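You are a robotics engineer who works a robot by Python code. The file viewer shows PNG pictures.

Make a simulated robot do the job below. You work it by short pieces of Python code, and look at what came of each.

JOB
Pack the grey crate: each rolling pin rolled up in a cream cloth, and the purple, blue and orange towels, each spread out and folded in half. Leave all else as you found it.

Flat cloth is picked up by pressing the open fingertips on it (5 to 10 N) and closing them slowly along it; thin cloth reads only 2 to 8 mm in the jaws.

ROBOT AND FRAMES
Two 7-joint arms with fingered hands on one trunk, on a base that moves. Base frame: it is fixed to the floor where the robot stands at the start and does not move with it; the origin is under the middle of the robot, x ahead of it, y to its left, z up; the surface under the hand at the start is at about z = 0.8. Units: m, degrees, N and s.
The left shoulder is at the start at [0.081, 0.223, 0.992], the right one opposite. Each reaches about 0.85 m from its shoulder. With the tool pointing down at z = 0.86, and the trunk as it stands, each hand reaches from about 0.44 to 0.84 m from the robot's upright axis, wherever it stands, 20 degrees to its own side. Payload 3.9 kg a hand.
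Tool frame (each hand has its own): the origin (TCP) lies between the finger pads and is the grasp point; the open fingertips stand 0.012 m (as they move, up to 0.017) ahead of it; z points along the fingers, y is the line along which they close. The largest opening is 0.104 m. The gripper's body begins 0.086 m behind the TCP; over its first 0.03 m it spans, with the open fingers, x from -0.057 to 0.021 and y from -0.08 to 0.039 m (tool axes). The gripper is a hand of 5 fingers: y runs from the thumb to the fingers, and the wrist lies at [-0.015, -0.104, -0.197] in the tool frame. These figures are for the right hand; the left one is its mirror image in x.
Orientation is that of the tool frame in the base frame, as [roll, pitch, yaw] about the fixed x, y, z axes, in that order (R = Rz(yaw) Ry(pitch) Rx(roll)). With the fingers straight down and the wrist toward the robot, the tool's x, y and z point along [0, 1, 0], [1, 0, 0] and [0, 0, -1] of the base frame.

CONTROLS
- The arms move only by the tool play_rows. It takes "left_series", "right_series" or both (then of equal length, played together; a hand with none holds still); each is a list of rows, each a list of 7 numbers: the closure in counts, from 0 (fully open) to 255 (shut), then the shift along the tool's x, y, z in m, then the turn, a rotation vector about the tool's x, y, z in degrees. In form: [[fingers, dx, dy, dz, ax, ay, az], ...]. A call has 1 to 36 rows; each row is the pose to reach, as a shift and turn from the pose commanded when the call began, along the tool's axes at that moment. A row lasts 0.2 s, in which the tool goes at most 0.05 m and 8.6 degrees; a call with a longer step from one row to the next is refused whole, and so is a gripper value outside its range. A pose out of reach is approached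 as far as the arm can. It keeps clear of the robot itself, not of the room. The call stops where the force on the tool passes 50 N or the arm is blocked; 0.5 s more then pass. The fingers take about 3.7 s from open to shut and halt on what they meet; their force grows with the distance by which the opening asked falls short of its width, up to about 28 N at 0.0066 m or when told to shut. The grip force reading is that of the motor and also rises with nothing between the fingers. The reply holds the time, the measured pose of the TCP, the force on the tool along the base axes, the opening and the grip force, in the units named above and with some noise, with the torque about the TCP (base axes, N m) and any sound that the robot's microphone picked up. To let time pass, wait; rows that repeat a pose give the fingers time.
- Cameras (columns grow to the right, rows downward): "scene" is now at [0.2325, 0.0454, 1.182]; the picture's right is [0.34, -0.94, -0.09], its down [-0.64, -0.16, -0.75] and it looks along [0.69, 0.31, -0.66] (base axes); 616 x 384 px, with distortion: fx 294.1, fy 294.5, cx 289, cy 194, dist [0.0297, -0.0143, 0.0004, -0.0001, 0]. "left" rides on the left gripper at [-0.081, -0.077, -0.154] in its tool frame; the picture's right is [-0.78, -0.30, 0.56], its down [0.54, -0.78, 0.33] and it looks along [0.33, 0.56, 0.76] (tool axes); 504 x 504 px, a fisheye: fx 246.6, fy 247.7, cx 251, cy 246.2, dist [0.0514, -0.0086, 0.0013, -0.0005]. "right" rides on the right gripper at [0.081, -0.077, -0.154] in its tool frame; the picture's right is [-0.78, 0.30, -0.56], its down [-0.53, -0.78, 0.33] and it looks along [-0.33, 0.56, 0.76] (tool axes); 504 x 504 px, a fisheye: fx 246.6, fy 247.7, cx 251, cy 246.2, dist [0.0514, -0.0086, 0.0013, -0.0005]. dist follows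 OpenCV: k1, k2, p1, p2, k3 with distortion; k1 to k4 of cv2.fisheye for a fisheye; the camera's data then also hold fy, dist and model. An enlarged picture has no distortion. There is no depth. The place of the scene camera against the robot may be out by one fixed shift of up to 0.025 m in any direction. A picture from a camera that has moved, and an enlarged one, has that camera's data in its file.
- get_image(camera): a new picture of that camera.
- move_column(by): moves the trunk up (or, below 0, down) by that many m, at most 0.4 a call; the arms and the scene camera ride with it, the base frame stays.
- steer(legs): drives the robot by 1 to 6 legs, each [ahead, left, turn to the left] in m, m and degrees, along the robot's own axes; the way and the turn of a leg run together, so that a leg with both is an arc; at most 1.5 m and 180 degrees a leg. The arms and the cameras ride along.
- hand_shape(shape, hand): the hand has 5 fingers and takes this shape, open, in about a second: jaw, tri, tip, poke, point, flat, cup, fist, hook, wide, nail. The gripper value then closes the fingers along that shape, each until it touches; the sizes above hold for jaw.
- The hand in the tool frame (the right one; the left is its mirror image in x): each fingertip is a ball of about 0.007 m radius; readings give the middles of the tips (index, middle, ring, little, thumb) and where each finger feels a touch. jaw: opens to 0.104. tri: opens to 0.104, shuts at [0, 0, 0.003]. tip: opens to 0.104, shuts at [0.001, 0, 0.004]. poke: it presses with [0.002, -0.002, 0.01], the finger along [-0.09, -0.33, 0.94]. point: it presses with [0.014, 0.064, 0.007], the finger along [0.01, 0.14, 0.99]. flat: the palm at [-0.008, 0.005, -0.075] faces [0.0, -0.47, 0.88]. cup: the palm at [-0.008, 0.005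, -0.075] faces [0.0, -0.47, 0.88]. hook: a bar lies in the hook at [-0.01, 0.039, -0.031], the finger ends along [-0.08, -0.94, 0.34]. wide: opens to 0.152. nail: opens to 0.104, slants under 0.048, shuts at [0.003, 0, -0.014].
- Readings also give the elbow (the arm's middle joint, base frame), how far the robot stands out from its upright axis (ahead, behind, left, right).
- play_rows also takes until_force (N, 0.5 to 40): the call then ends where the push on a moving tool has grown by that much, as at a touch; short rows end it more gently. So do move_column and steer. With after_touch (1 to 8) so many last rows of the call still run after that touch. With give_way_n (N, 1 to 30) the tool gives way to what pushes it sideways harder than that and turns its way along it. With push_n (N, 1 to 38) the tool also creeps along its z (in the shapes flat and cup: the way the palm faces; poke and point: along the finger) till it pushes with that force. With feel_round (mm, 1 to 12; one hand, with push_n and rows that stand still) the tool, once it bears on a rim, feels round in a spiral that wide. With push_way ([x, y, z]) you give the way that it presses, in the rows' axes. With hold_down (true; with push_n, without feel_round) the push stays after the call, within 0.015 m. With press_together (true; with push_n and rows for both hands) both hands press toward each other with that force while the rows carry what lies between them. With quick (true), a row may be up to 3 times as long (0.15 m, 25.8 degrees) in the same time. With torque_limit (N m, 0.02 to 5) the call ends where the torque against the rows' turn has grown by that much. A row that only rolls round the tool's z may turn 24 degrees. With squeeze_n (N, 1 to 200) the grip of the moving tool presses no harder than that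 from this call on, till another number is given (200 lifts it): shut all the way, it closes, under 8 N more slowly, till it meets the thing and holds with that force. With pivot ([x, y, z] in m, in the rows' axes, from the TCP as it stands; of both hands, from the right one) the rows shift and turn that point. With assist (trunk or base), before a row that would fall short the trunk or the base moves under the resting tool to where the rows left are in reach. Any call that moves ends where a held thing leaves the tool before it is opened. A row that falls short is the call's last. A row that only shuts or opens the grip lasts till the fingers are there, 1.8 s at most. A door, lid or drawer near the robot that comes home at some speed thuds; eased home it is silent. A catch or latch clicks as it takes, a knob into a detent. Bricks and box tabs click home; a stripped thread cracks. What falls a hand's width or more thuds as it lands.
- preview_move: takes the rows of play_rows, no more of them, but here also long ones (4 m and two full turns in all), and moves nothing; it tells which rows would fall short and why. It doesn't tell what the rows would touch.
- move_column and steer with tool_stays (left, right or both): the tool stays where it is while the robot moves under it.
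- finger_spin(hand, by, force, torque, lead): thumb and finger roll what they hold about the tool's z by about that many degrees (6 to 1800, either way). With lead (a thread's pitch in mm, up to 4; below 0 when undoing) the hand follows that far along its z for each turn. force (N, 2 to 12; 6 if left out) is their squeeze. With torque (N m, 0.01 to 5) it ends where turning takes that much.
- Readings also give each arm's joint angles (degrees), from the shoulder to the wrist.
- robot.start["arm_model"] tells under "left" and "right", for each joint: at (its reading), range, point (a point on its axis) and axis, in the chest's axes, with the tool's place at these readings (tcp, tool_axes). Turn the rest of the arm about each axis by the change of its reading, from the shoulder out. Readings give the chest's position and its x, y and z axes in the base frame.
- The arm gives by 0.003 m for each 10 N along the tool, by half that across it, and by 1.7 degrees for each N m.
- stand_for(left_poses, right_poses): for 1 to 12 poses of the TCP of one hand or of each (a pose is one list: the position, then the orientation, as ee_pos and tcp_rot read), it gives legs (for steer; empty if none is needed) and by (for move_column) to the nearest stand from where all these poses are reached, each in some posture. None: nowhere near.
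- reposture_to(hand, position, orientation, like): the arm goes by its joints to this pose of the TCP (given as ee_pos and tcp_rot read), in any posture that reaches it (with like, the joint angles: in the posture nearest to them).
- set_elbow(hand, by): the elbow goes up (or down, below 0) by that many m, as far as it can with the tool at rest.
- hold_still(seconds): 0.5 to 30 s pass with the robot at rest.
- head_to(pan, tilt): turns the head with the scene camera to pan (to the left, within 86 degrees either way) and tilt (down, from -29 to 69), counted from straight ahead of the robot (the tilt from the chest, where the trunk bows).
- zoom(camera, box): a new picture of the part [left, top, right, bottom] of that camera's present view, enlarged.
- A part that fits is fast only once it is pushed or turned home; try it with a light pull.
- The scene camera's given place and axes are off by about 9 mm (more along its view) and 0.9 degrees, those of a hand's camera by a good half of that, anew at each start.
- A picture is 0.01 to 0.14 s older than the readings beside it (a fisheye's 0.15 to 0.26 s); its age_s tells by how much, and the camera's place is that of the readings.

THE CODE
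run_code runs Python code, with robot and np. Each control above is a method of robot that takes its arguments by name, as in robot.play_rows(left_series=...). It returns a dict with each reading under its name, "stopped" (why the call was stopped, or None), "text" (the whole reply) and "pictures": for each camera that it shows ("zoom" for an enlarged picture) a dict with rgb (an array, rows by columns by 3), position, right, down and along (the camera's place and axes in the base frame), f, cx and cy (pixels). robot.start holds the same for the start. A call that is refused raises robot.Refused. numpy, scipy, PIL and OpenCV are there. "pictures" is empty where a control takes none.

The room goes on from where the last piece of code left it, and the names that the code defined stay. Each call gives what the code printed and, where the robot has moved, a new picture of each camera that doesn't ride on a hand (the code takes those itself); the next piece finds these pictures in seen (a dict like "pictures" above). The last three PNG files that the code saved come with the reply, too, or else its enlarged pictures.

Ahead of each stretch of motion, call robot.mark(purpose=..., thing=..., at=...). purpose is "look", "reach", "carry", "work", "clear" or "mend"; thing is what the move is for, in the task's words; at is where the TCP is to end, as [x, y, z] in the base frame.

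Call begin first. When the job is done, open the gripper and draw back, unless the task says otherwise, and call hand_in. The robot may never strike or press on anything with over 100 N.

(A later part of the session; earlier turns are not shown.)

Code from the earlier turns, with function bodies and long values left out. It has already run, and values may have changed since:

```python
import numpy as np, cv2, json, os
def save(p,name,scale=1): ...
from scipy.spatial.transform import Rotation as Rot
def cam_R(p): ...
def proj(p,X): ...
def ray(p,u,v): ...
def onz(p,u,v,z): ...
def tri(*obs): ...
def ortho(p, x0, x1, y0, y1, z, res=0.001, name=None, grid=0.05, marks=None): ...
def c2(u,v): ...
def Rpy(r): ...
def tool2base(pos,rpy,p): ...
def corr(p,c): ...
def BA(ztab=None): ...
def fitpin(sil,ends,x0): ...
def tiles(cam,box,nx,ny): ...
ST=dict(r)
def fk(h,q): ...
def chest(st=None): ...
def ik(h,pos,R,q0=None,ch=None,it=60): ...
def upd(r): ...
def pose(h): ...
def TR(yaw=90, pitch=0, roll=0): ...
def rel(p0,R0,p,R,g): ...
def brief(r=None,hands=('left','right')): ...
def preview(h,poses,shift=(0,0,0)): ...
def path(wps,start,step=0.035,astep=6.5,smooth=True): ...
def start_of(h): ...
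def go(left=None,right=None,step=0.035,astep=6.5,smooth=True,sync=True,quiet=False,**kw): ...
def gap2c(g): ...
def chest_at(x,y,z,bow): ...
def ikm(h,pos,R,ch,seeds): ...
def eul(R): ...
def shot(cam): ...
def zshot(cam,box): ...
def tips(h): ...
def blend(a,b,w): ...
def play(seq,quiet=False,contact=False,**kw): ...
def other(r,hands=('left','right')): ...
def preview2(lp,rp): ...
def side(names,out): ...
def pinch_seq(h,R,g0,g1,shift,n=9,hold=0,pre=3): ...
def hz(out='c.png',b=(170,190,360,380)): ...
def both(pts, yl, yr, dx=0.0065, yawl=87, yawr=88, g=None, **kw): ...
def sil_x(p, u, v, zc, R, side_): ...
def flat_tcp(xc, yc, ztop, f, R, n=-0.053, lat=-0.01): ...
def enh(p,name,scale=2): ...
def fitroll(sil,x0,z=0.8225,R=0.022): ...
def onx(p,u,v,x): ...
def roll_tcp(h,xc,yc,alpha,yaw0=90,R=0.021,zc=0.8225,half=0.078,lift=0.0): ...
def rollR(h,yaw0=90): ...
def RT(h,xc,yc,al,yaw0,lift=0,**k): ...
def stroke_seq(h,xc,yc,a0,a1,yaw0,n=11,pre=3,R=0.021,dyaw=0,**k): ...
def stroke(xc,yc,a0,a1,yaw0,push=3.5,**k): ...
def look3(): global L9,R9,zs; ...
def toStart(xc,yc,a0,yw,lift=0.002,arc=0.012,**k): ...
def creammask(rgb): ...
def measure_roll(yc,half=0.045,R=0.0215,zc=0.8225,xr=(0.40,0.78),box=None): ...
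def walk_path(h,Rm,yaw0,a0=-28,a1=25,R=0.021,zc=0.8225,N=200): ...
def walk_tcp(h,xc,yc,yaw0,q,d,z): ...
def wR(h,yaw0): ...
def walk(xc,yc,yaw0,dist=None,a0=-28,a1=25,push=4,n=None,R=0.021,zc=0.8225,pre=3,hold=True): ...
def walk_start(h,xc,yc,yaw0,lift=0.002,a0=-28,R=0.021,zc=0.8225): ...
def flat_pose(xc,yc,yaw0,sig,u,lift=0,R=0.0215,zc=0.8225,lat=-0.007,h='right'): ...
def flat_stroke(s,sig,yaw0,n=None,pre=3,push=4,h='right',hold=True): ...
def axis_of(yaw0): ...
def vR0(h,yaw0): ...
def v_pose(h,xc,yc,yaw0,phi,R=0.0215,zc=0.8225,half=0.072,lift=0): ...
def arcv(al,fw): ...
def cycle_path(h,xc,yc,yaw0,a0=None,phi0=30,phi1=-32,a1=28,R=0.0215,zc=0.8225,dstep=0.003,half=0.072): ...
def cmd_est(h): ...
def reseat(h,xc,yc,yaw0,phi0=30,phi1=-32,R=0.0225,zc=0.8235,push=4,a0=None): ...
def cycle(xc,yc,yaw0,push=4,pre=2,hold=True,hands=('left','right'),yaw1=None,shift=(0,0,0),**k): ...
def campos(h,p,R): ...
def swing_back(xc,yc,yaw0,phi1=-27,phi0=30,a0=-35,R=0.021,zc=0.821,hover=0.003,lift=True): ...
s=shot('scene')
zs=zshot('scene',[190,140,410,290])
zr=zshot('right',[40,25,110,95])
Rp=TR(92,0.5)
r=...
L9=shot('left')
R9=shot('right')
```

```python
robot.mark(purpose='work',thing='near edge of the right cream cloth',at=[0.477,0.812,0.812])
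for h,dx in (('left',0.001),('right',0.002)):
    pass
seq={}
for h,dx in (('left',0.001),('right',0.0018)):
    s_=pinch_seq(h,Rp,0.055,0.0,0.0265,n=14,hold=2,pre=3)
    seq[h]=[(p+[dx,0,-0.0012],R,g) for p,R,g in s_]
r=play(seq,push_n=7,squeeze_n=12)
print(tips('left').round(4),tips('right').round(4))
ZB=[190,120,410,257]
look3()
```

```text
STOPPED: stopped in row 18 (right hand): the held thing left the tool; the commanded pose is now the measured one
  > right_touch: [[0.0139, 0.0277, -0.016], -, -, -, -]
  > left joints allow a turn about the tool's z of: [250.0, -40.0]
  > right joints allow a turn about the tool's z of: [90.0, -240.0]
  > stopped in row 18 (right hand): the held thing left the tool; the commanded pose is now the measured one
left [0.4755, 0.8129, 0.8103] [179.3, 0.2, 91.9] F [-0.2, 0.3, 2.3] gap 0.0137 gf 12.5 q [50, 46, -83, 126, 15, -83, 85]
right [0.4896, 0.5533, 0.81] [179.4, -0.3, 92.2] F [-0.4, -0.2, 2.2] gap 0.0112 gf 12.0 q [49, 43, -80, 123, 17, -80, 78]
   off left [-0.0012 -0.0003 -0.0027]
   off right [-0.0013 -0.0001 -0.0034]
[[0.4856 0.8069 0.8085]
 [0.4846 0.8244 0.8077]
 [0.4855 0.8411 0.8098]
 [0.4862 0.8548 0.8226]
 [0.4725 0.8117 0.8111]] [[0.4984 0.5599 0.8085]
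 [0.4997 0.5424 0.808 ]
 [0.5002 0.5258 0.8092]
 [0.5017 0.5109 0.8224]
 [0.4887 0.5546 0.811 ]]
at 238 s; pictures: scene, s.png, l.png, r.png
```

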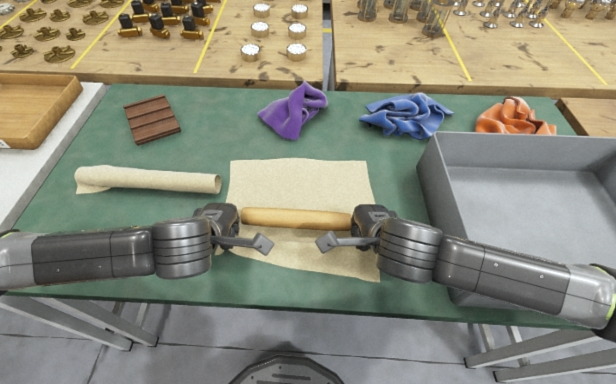

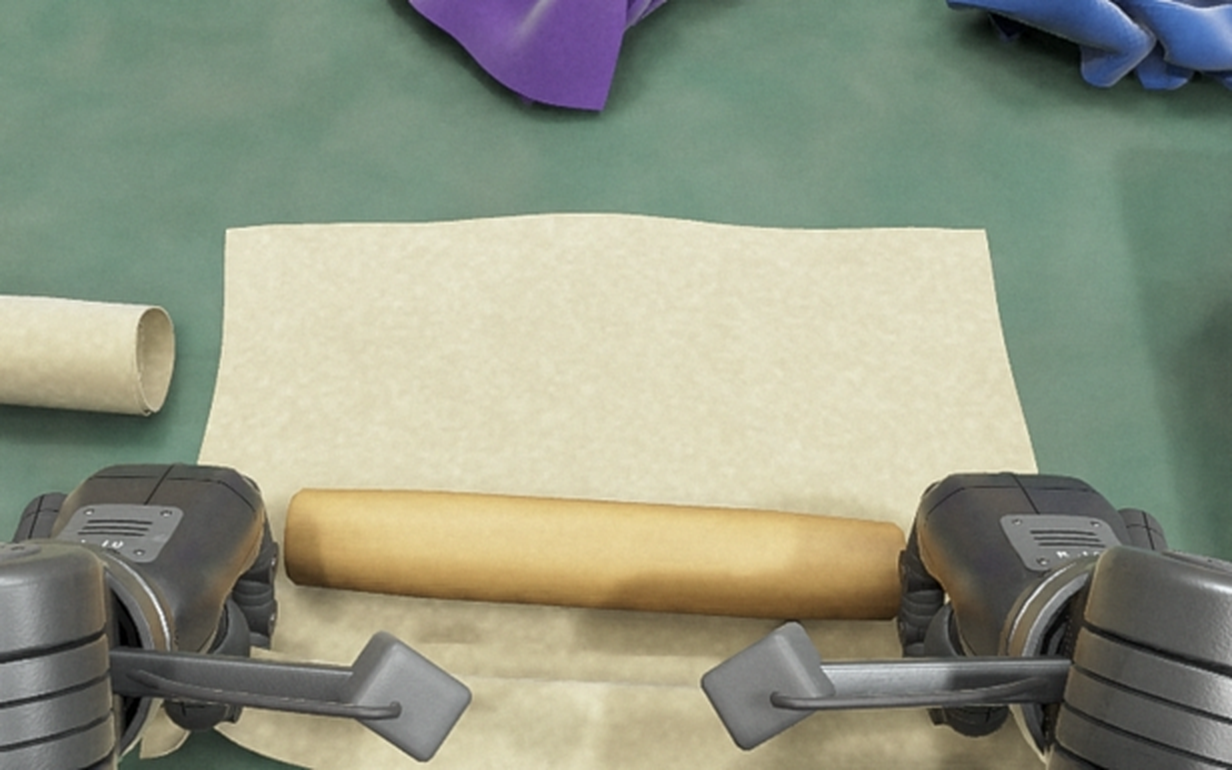

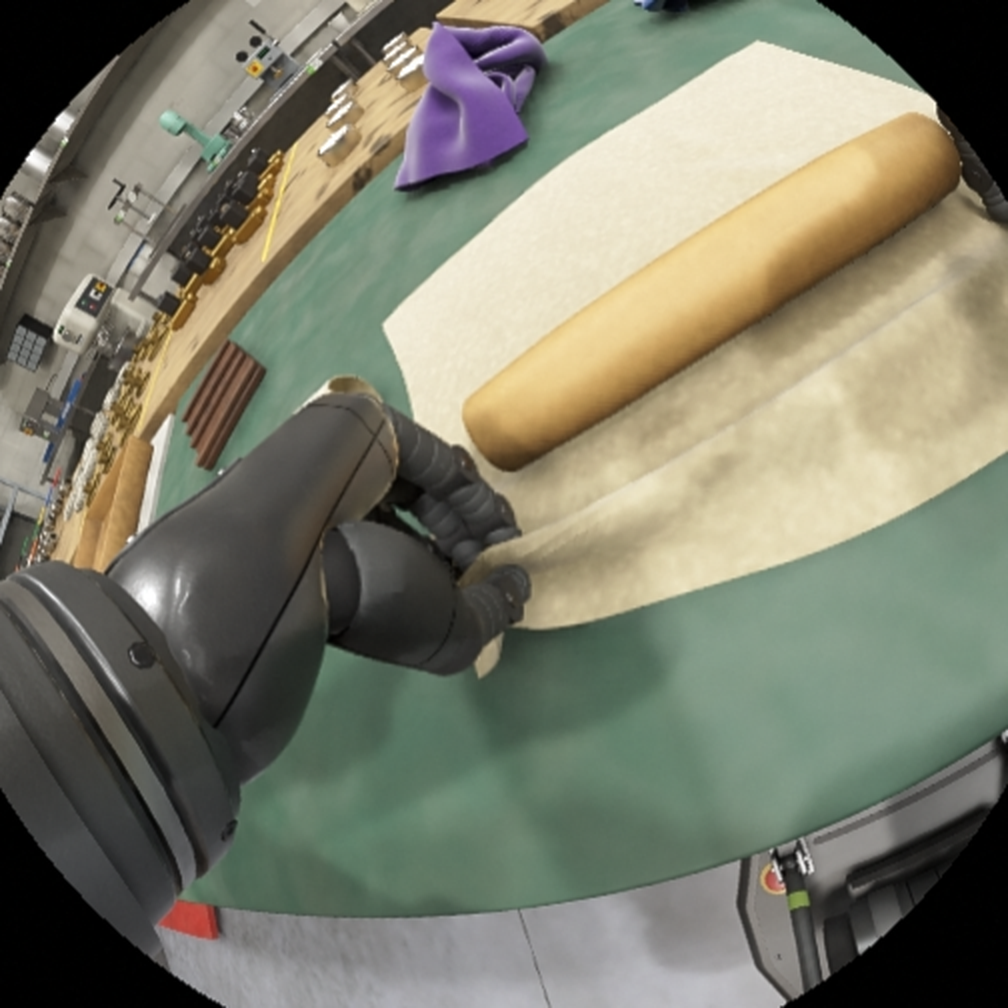

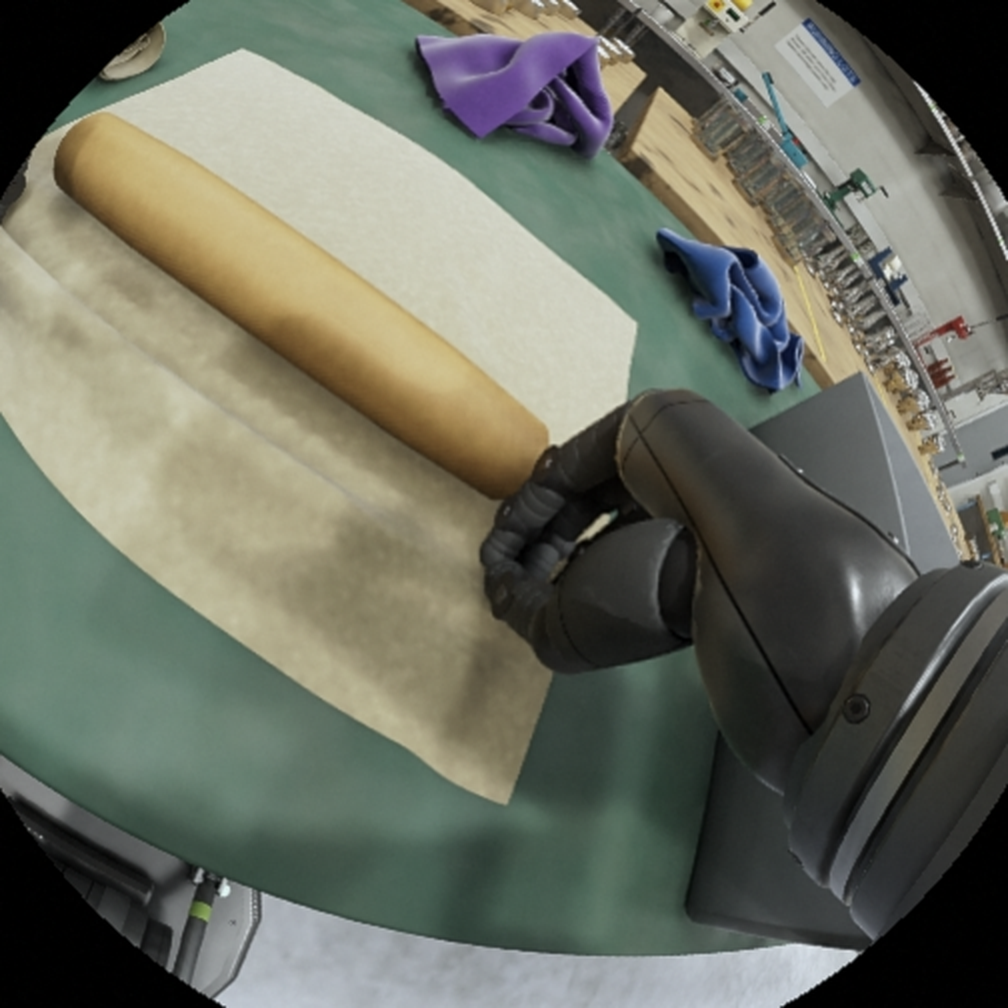

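```python
for u,v in [(507,803),(455,785),(410,750),(330,706)]: print('R edge',onz(R9,*c2(u,v),0.801).round(4))
for u,v in [(288,537),(903,570)]: print('pin end',onz(zs,*c2(u,v),0.8215).round(4))
e=[onz(R9,*c2(u,v),0.801) for u,v in [(507,803),(455,785),(410,750),(330,706)]]
ex=np.interp(0.548,[p[1] for p in e],[p[0] for p in e]);print('edge x',ex)
robot.mark(purpose='mend',thing='near edge of the right cream cloth',at=[ex+0.045,0.548,0.811])
cmd_est('right');p0=pose('right')[0];Rq=TR(92,1.5)
r=go(right=[(p0+[-0.003,-0.002,0.006],Rq,gap2c(0.012),1),(np.array([ex+0.048,0.548,0.819]),Rq,gap2c(0.055),5),(np.array([ex+0.046,0.548,0.8115]),Rq,gap2c(0.055),4)])
print(tips('right').round(4))
r=play({'right':[start_of('right')]*3},push_n=7,hold_down=True)
print(tips('right').round(4))
R9=shot('right');save(R9,'r.png',2)
```

```text
R edge [0.4164 0.5149 0.801 ]
R edge [0.4162 0.5383 0.801 ]
R edge [0.4215 0.5591 0.801 ]
R edge [0.4234 0.5902 0.801 ]
pin end [0.5315 0.7983 0.8215]
pin end [0.5326 0.5663 0.8215]
edge x 0.41867001314827434
  > right joints allow a turn about the tool's z of: [40.0, -250.0]
right [0.4641, 0.548, 0.8128] [178.7, 0.1, 92.3] F [0.3, 0.1, 1.3] gap 0.0535 gf 0.1 q [47, 45, -81, 128, 14, -82, 80]
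[[0.4992 0.5554 0.8094]
 [0.4989 0.5381 0.8101]
 [0.4994 0.5215 0.8129]
 [0.5023 0.5067 0.8259]
 [0.4296 0.5468 0.8088]]
  > left_mean force: [0.22, 0.57, 3.5]
  > right_mean force: [0.15, -0.43, 6.17]
  > right_still pressing with: 7
  > right_touch: [-, -, -, -, [0.0032, -0.0405, 0.0121]]
  > right joints allow a turn about the tool's z of: [40.0, -250.0]
right [0.4647, 0.5483, 0.8127] [178.9, 0.1, 92.3] F [0.3, -0.5, 8.7] gap 0.0557 gf 0.1 q [47, 45, -81, 127, 14, -82, 80]
[[0.4998 0.5557 0.8092]
 [0.4995 0.5384 0.8099]
 [0.5    0.5218 0.8127]
 [0.5029 0.507  0.8257]
 [0.429  0.5461 0.8095]]
at 241 s; pictures: scene, r.png
```

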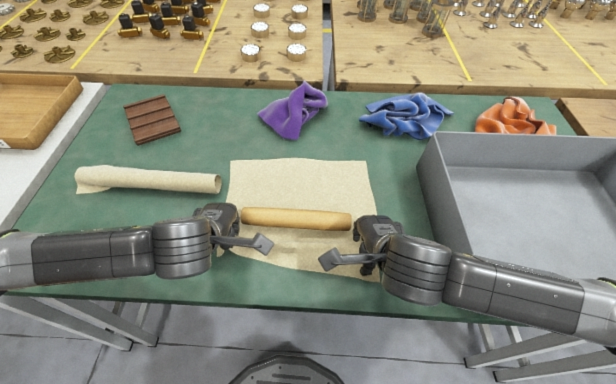

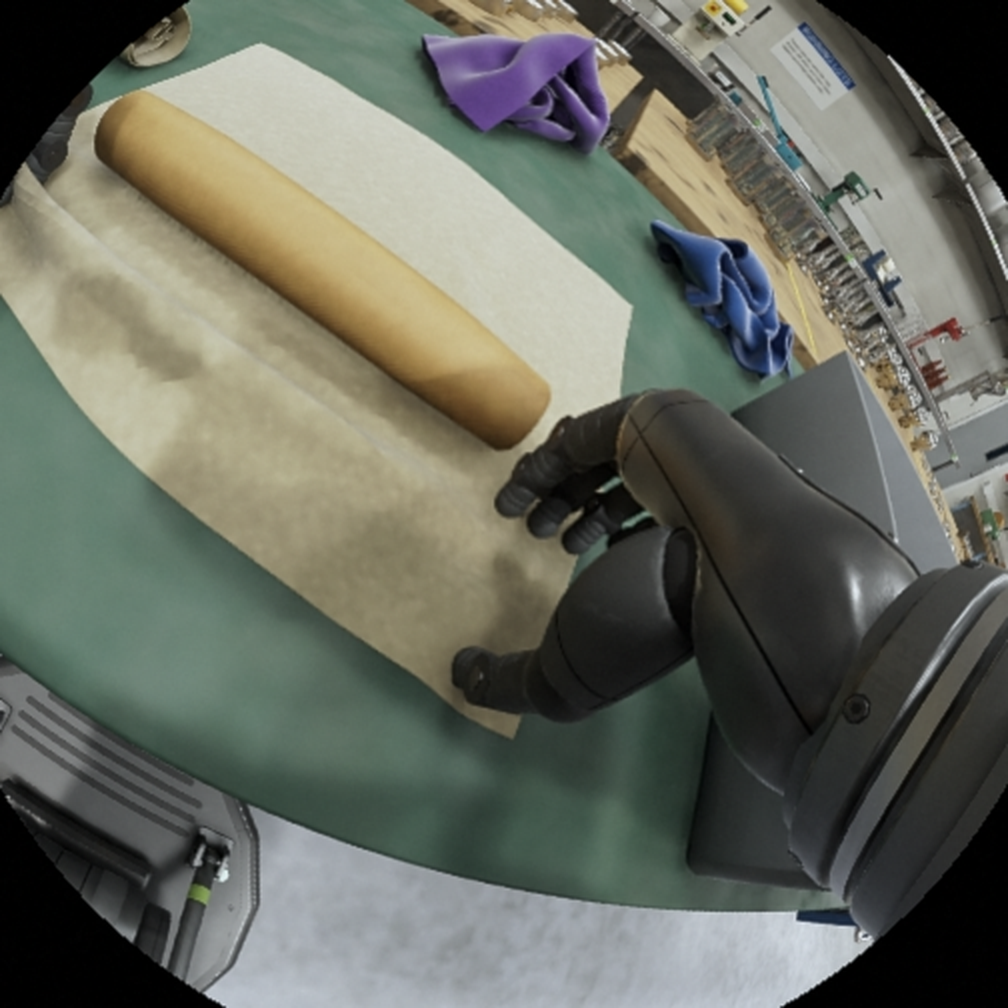

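```python
p0,R0,g=start_of('right')
Rq2=R0@Rot.from_euler('x',0.8,degrees=True).as_matrix()
print(eul(R0),eul(Rq2))
s_=pinch_seq('right',Rq2,0.055,0.0,0.0255,n=14,hold=1,pre=2)
s_=[(p+[0,0,-0.0005-0.001*min(1,i/12)],R,g) for i,(p,R,g) in enumerate(s_)]
r=play({'right':s_},push_n=7,squeeze_n=12)
print(tips('right').round(4))
look3()
```

```text
[178.6759361646474, 0.058193539150214156, 92.1739354550292] [179.47593616464738, 0.058193539150226875, 92.17393545502917]
  > right_touch: [[0.0098, 0.0078, 0.0096], -, -, -, -]
  > right joints allow a turn about the tool's z of: [90.0, -240.0]
right [0.4903, 0.549, 0.8098] [179.1, 0.0, 92.1] F [-1.3, -0.9, 8.1] gap 0.014 gf 12.0 q [48, 44, -79, 123, 16, -80, 77]
[[0.4992 0.5559 0.8085]
 [0.5016 0.5388 0.808 ]
 [0.5003 0.5208 0.8087]
 [0.5027 0.5062 0.8222]
 [0.4859 0.55   0.8106]]
at 245 s; pictures: scene, s.png, l.png, r.png
```

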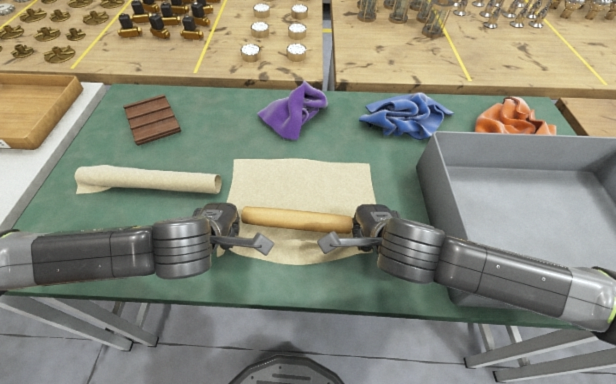

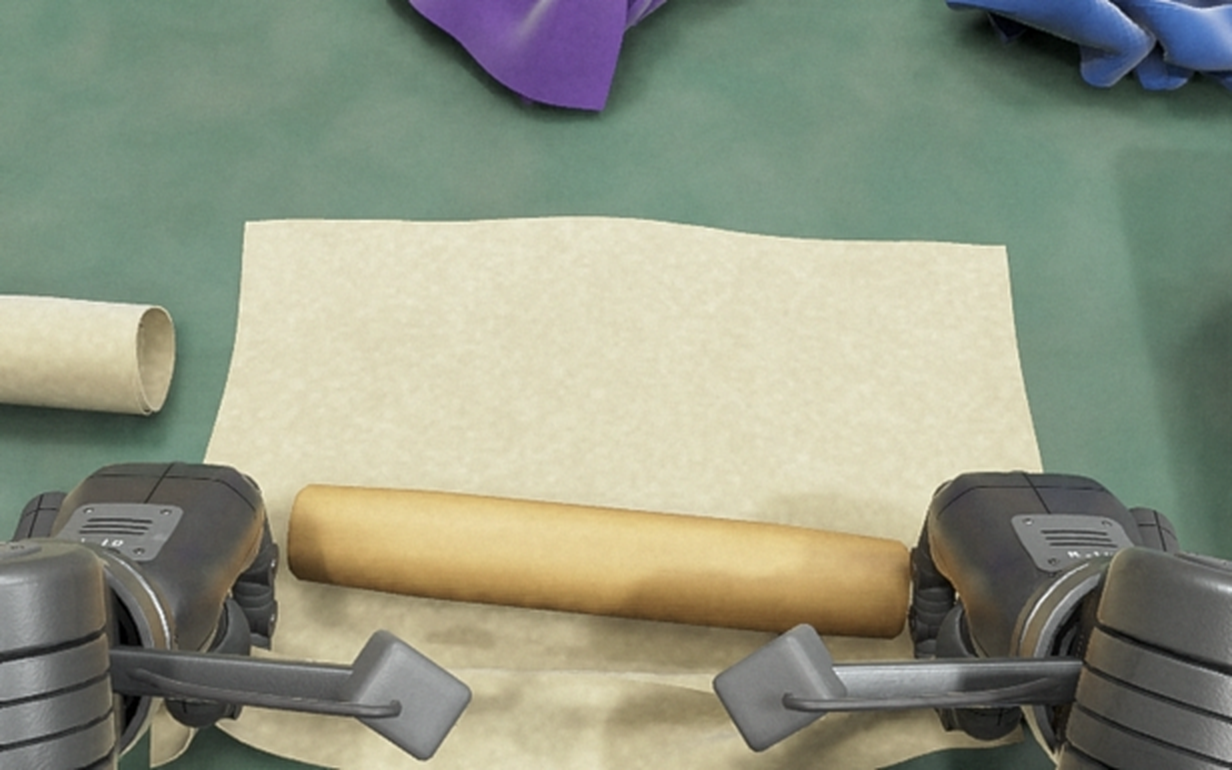

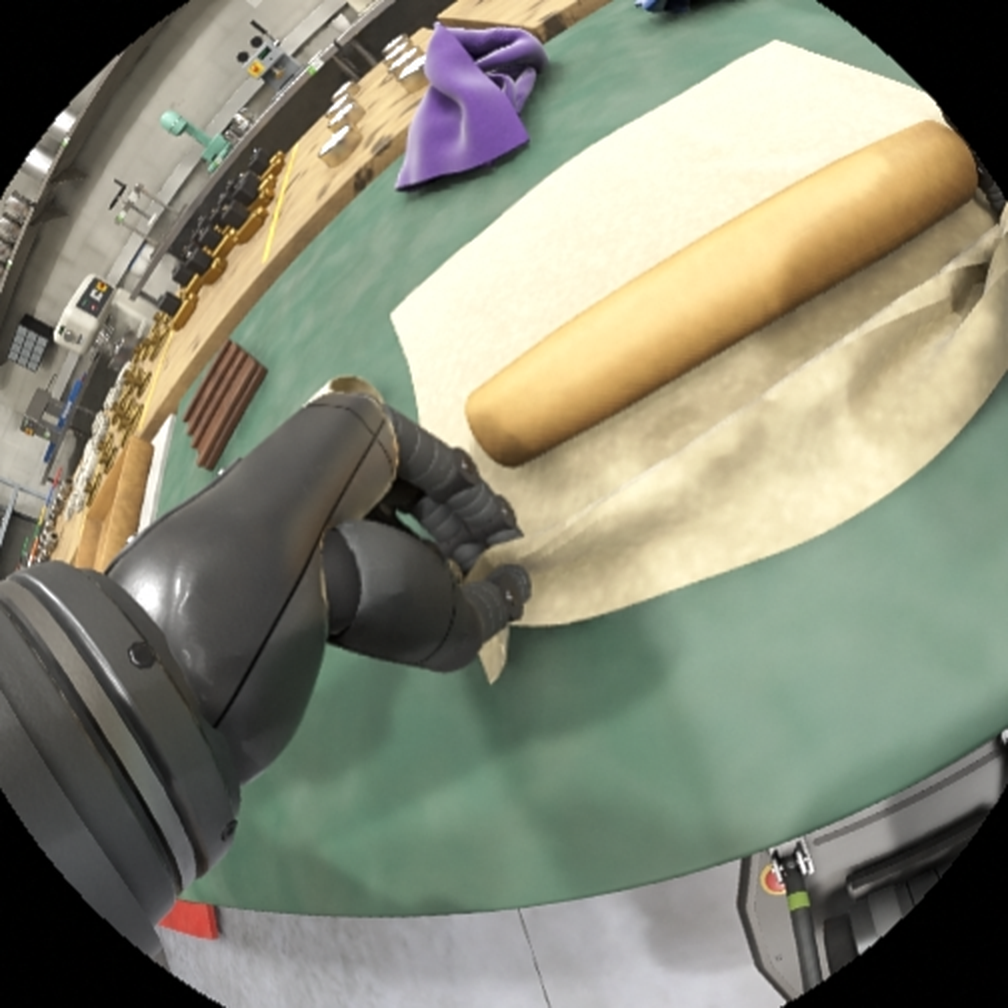

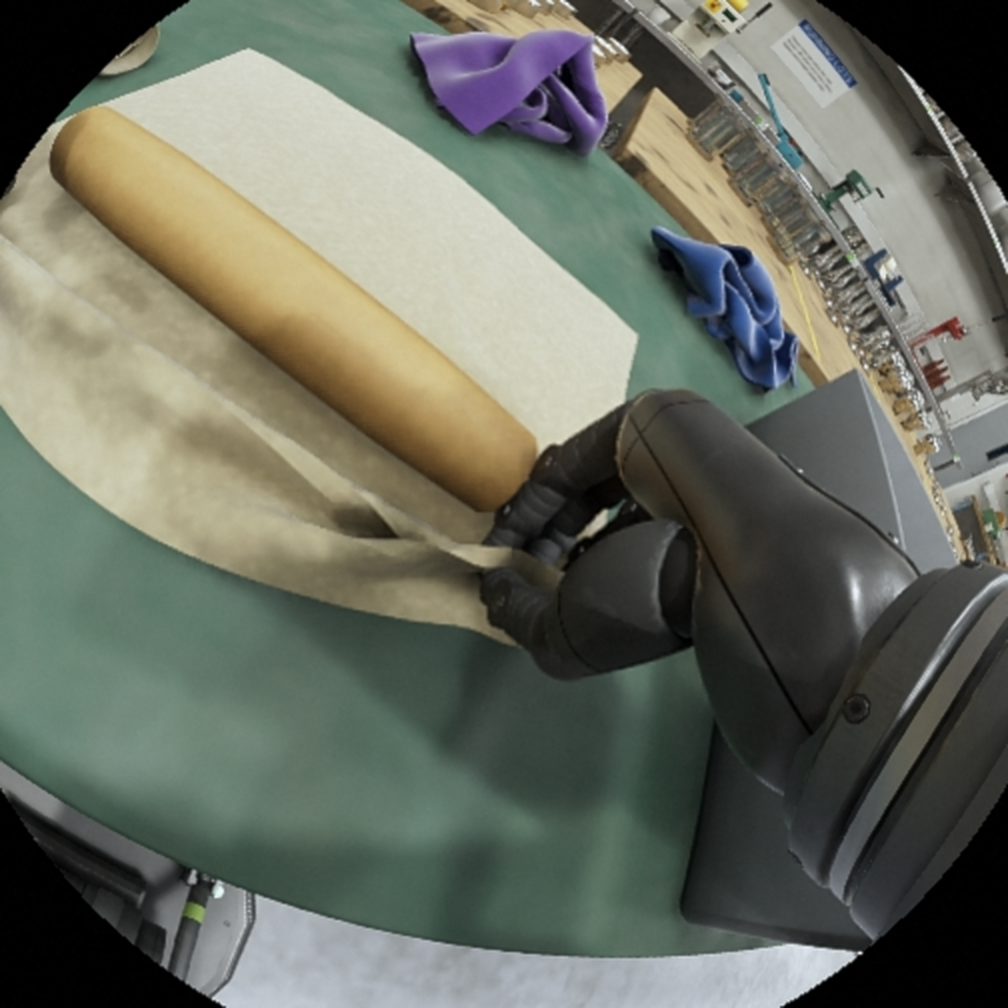

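```python
robot.mark(purpose='work',thing='right cream cloth over its rolling pin',at=[0.625,0.815,0.858])
for h in ('left','right'): cmd_est(h)
pts=[(0.479,0.828,0,2),(0.492,0.853,-4,3),(0.52,0.867,-10,3),(0.57,0.868,-19,4),(0.622,0.860,-27,4)]
WL=[(np.array([x,0.8145,z]),TR(92,ph),None,n) for x,z,ph,n in pts]
WR=[(np.array([x+dx,0.547,z]),TR(92,ph),None,n) for (x,z,ph,n),dx in zip(pts,[0.013,0.011,0.009,0.007,0.007])]
r=go(left=WL,right=WR,sync=False)
look3();print(ST['left_elbow'],ST['right_elbow'])
print(measure_roll(0.68,0.05))
```

```text
> left joints allow a turn about the tool's z of: [90.0, -80.0]
  > right joints allow a turn about the tool's z of: [80.0, -80.0]
left [0.6225, 0.8144, 0.8595] [-152.9, -0.3, 92.1] F [0.3, 0.6, -0.6] gap 0.0098 gf 12.3 q [68, 27, -71, 77, 60, -86, 48]
right [0.6287, 0.5462, 0.859] [-152.7, 0.0, 92.1] F [-0.6, -0.2, -0.4] gap 0.0062 gf 11.7 q [68, 24, -69, 73, 60, -86, 42]
[0.393, 1.032, 1.077] [0.394, 0.335, 1.074]
roll x 0.5764 yaw 91.9  (n 13, res 0.0008)
(np.float64(0.5763730792242053), np.float64(91.9102938202365))
at 250 s; pictures: scene, s.png, l.png, r.png
```

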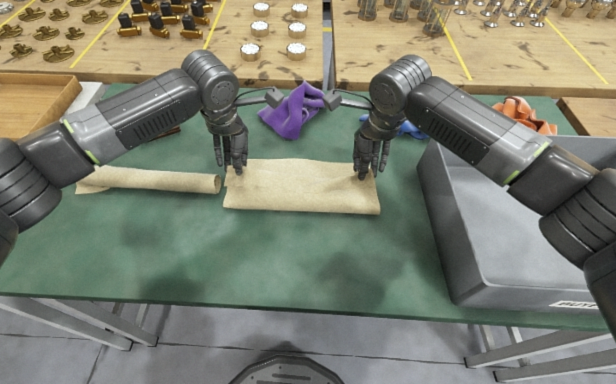

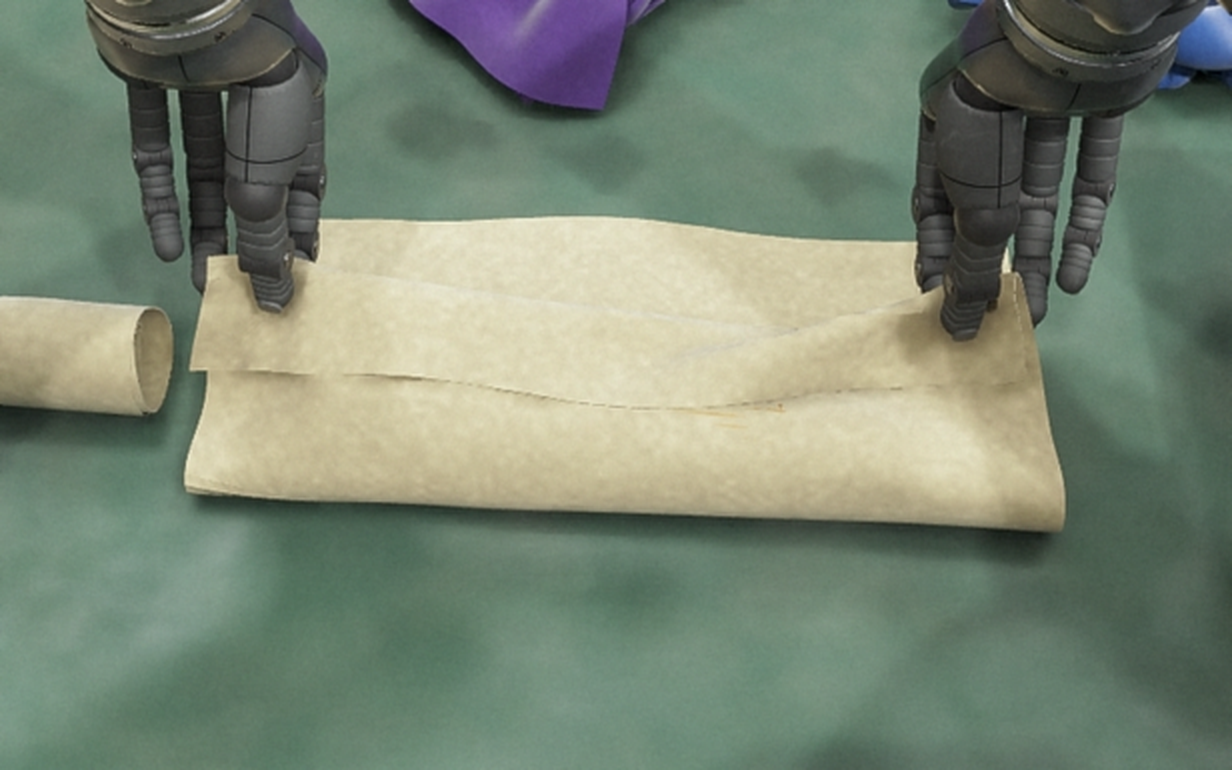

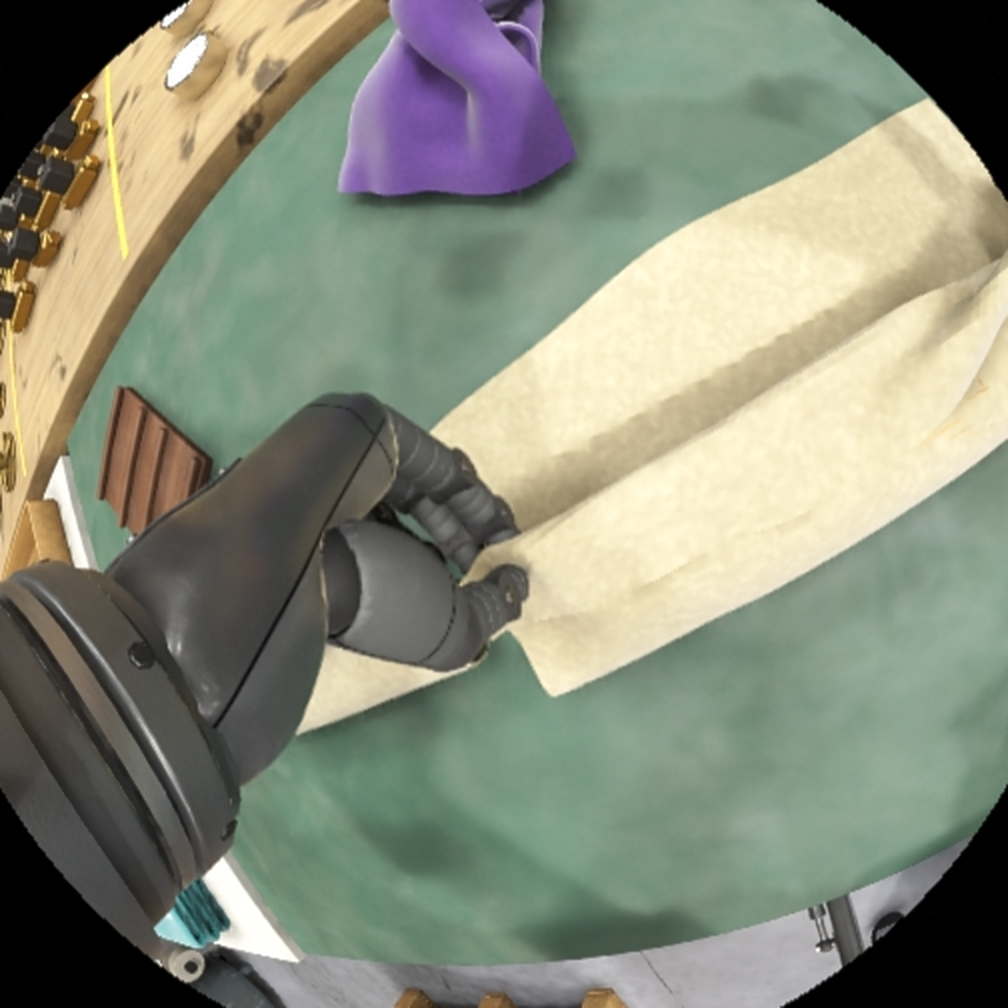

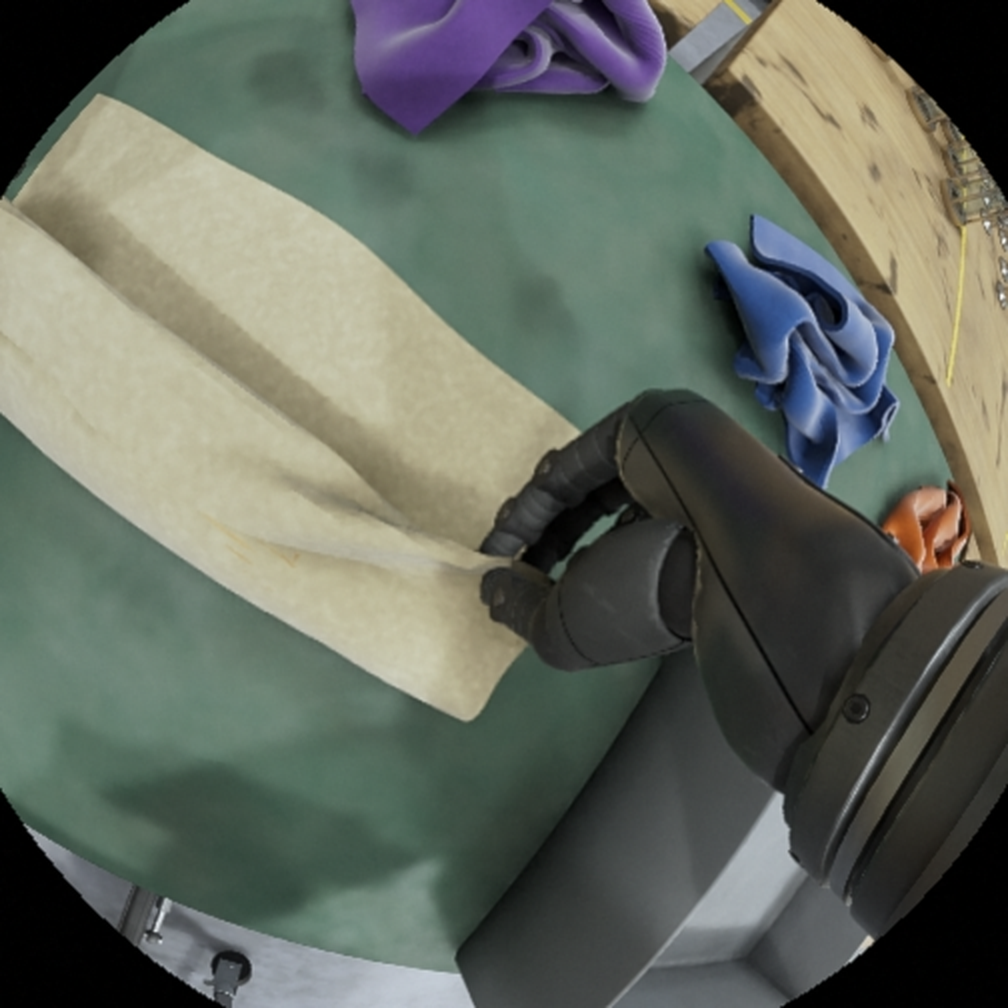

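```python
robot.mark(purpose='work',thing='right cream cloth over its rolling pin',at=[0.606,0.815,0.821])
pts=[(0.6245,0.842,-29,2),(0.617,0.829,-30,2),(0.609,0.8215,-30,2)]
WL=[(np.array([x-0.0035,0.8145,z]),TR(92,ph),None,n) for x,z,ph,n in pts]
WR=[(np.array([x+0.0035,0.5465,z]),TR(92,ph),None,n) for x,z,ph,n in pts]
r=go(left=WL,right=WR,sync=False)
look3();print(measure_roll(0.68,0.05))
```

```text
> left joints allow a turn about the tool's z of: [80.0, -80.0]
  > right joints allow a turn about the tool's z of: [80.0, -70.0]
left [0.6058, 0.814, 0.821] [-149.8, -0.1, 92.0] F [0.7, 0.1, -0.1] gap 0.0098 gf 11.7 q [65, 27, -73, 75, 61, -84, 48]
right [0.6125, 0.5464, 0.8211] [-149.8, 0.2, 92.1] F [-0.4, -0.3, -0.2] gap 0.0062 gf 12.0 q [65, 24, -72, 72, 60, -84, 42]
roll x 0.5758 yaw 91.5  (n 13, res 0.0009)
(np.float64(0.5758105182559338), np.float64(91.50315061488736))
at 252 s; pictures: scene, s.png, l.png, r.png
```

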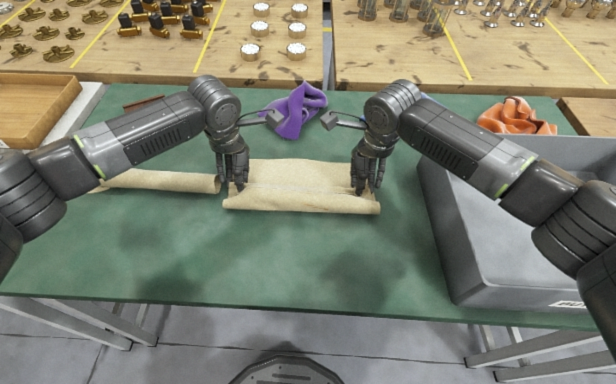

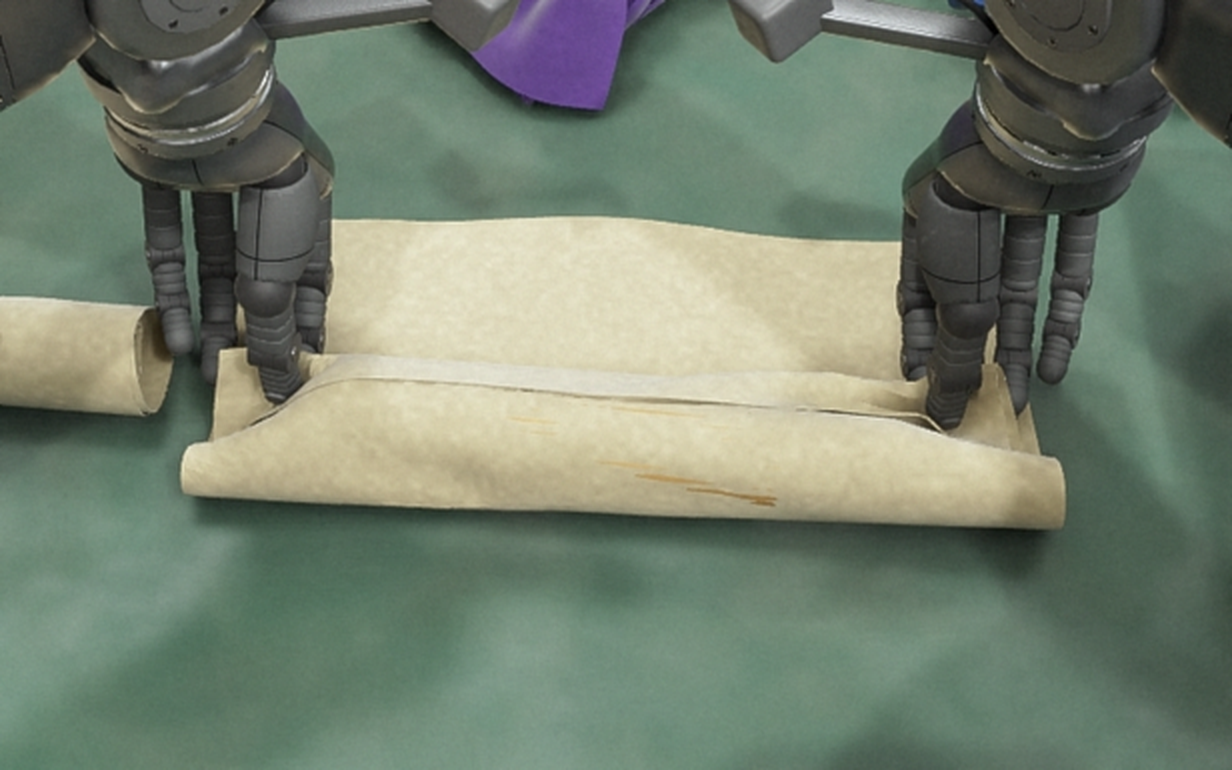

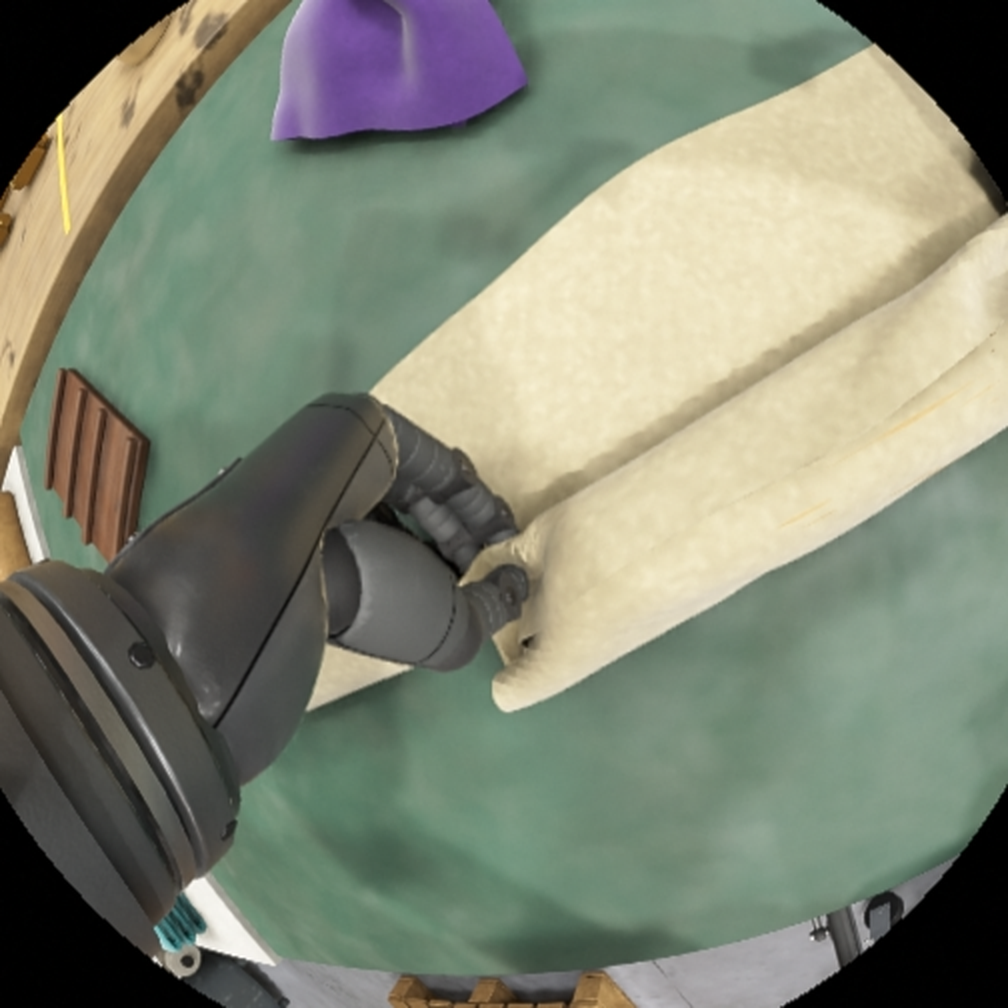

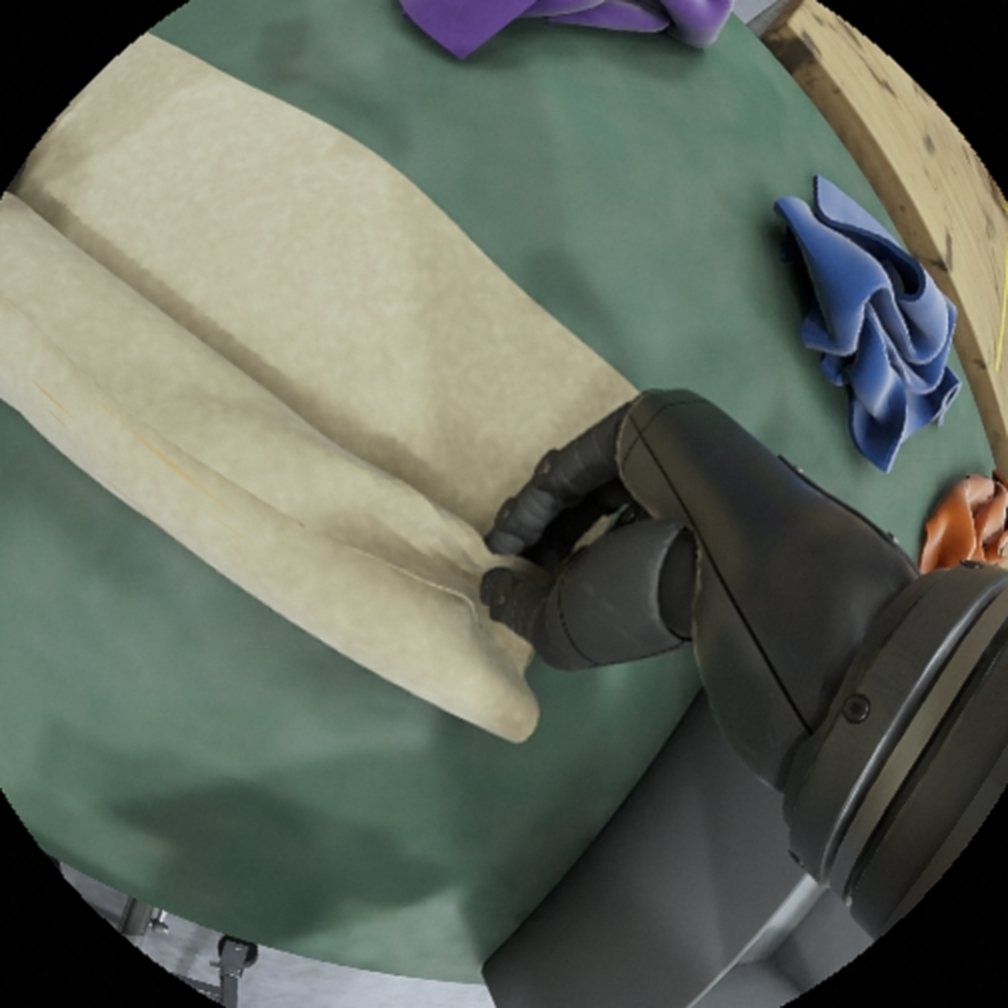

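```python
robot.mark(purpose='clear',thing='right cream cloth',at=[0.62,0.80,0.868])
W={}
for h,s in (('left',1),('right',-1)):
    p,R,g=start_of(h)
    W[h]=[(p+[0.002,0,0.001],R,gap2c(0.014),1),(p+[0.006,0,0.004],R,gap2c(0.026),2),(p+[0.019,0,0.026],R,gap2c(0.026),2),(p+[0.016,-s*0.012,0.048],blend(R,v_pose(h,0.576,0.68,91.5,30)[1],0.2),gap2c(0.024),2)]
r=go(left=W['left'],right=W['right'],sync=False,squeeze_n=20)
look3();print(measure_roll(0.68,0.05))
```

```text
> left joints allow a turn about the tool's z of: [110.0, -100.0]
  > right joints allow a turn about the tool's z of: [100.0, -90.0]
left [0.6215, 0.8019, 0.8692] [-161.8, 2.0, 90.5] F [0.3, 0.1, -0.3] gap 0.0246 gf 0.1 q [67, 31, -71, 87, 55, -81, 54]
right [0.6284, 0.5588, 0.8687] [-161.9, -1.7, 93.0] F [-0.4, -0.3, 0.1] gap 0.0232 gf 0.0 q [67, 28, -70, 84, 54, -81, 48]
roll x 0.5745 yaw 90.8  (n 13, res 0.0005)
(np.float64(0.5744631644103559), np.float64(90.80733327449407))
at 254 s; pictures: scene, s.png, l.png, r.png
```

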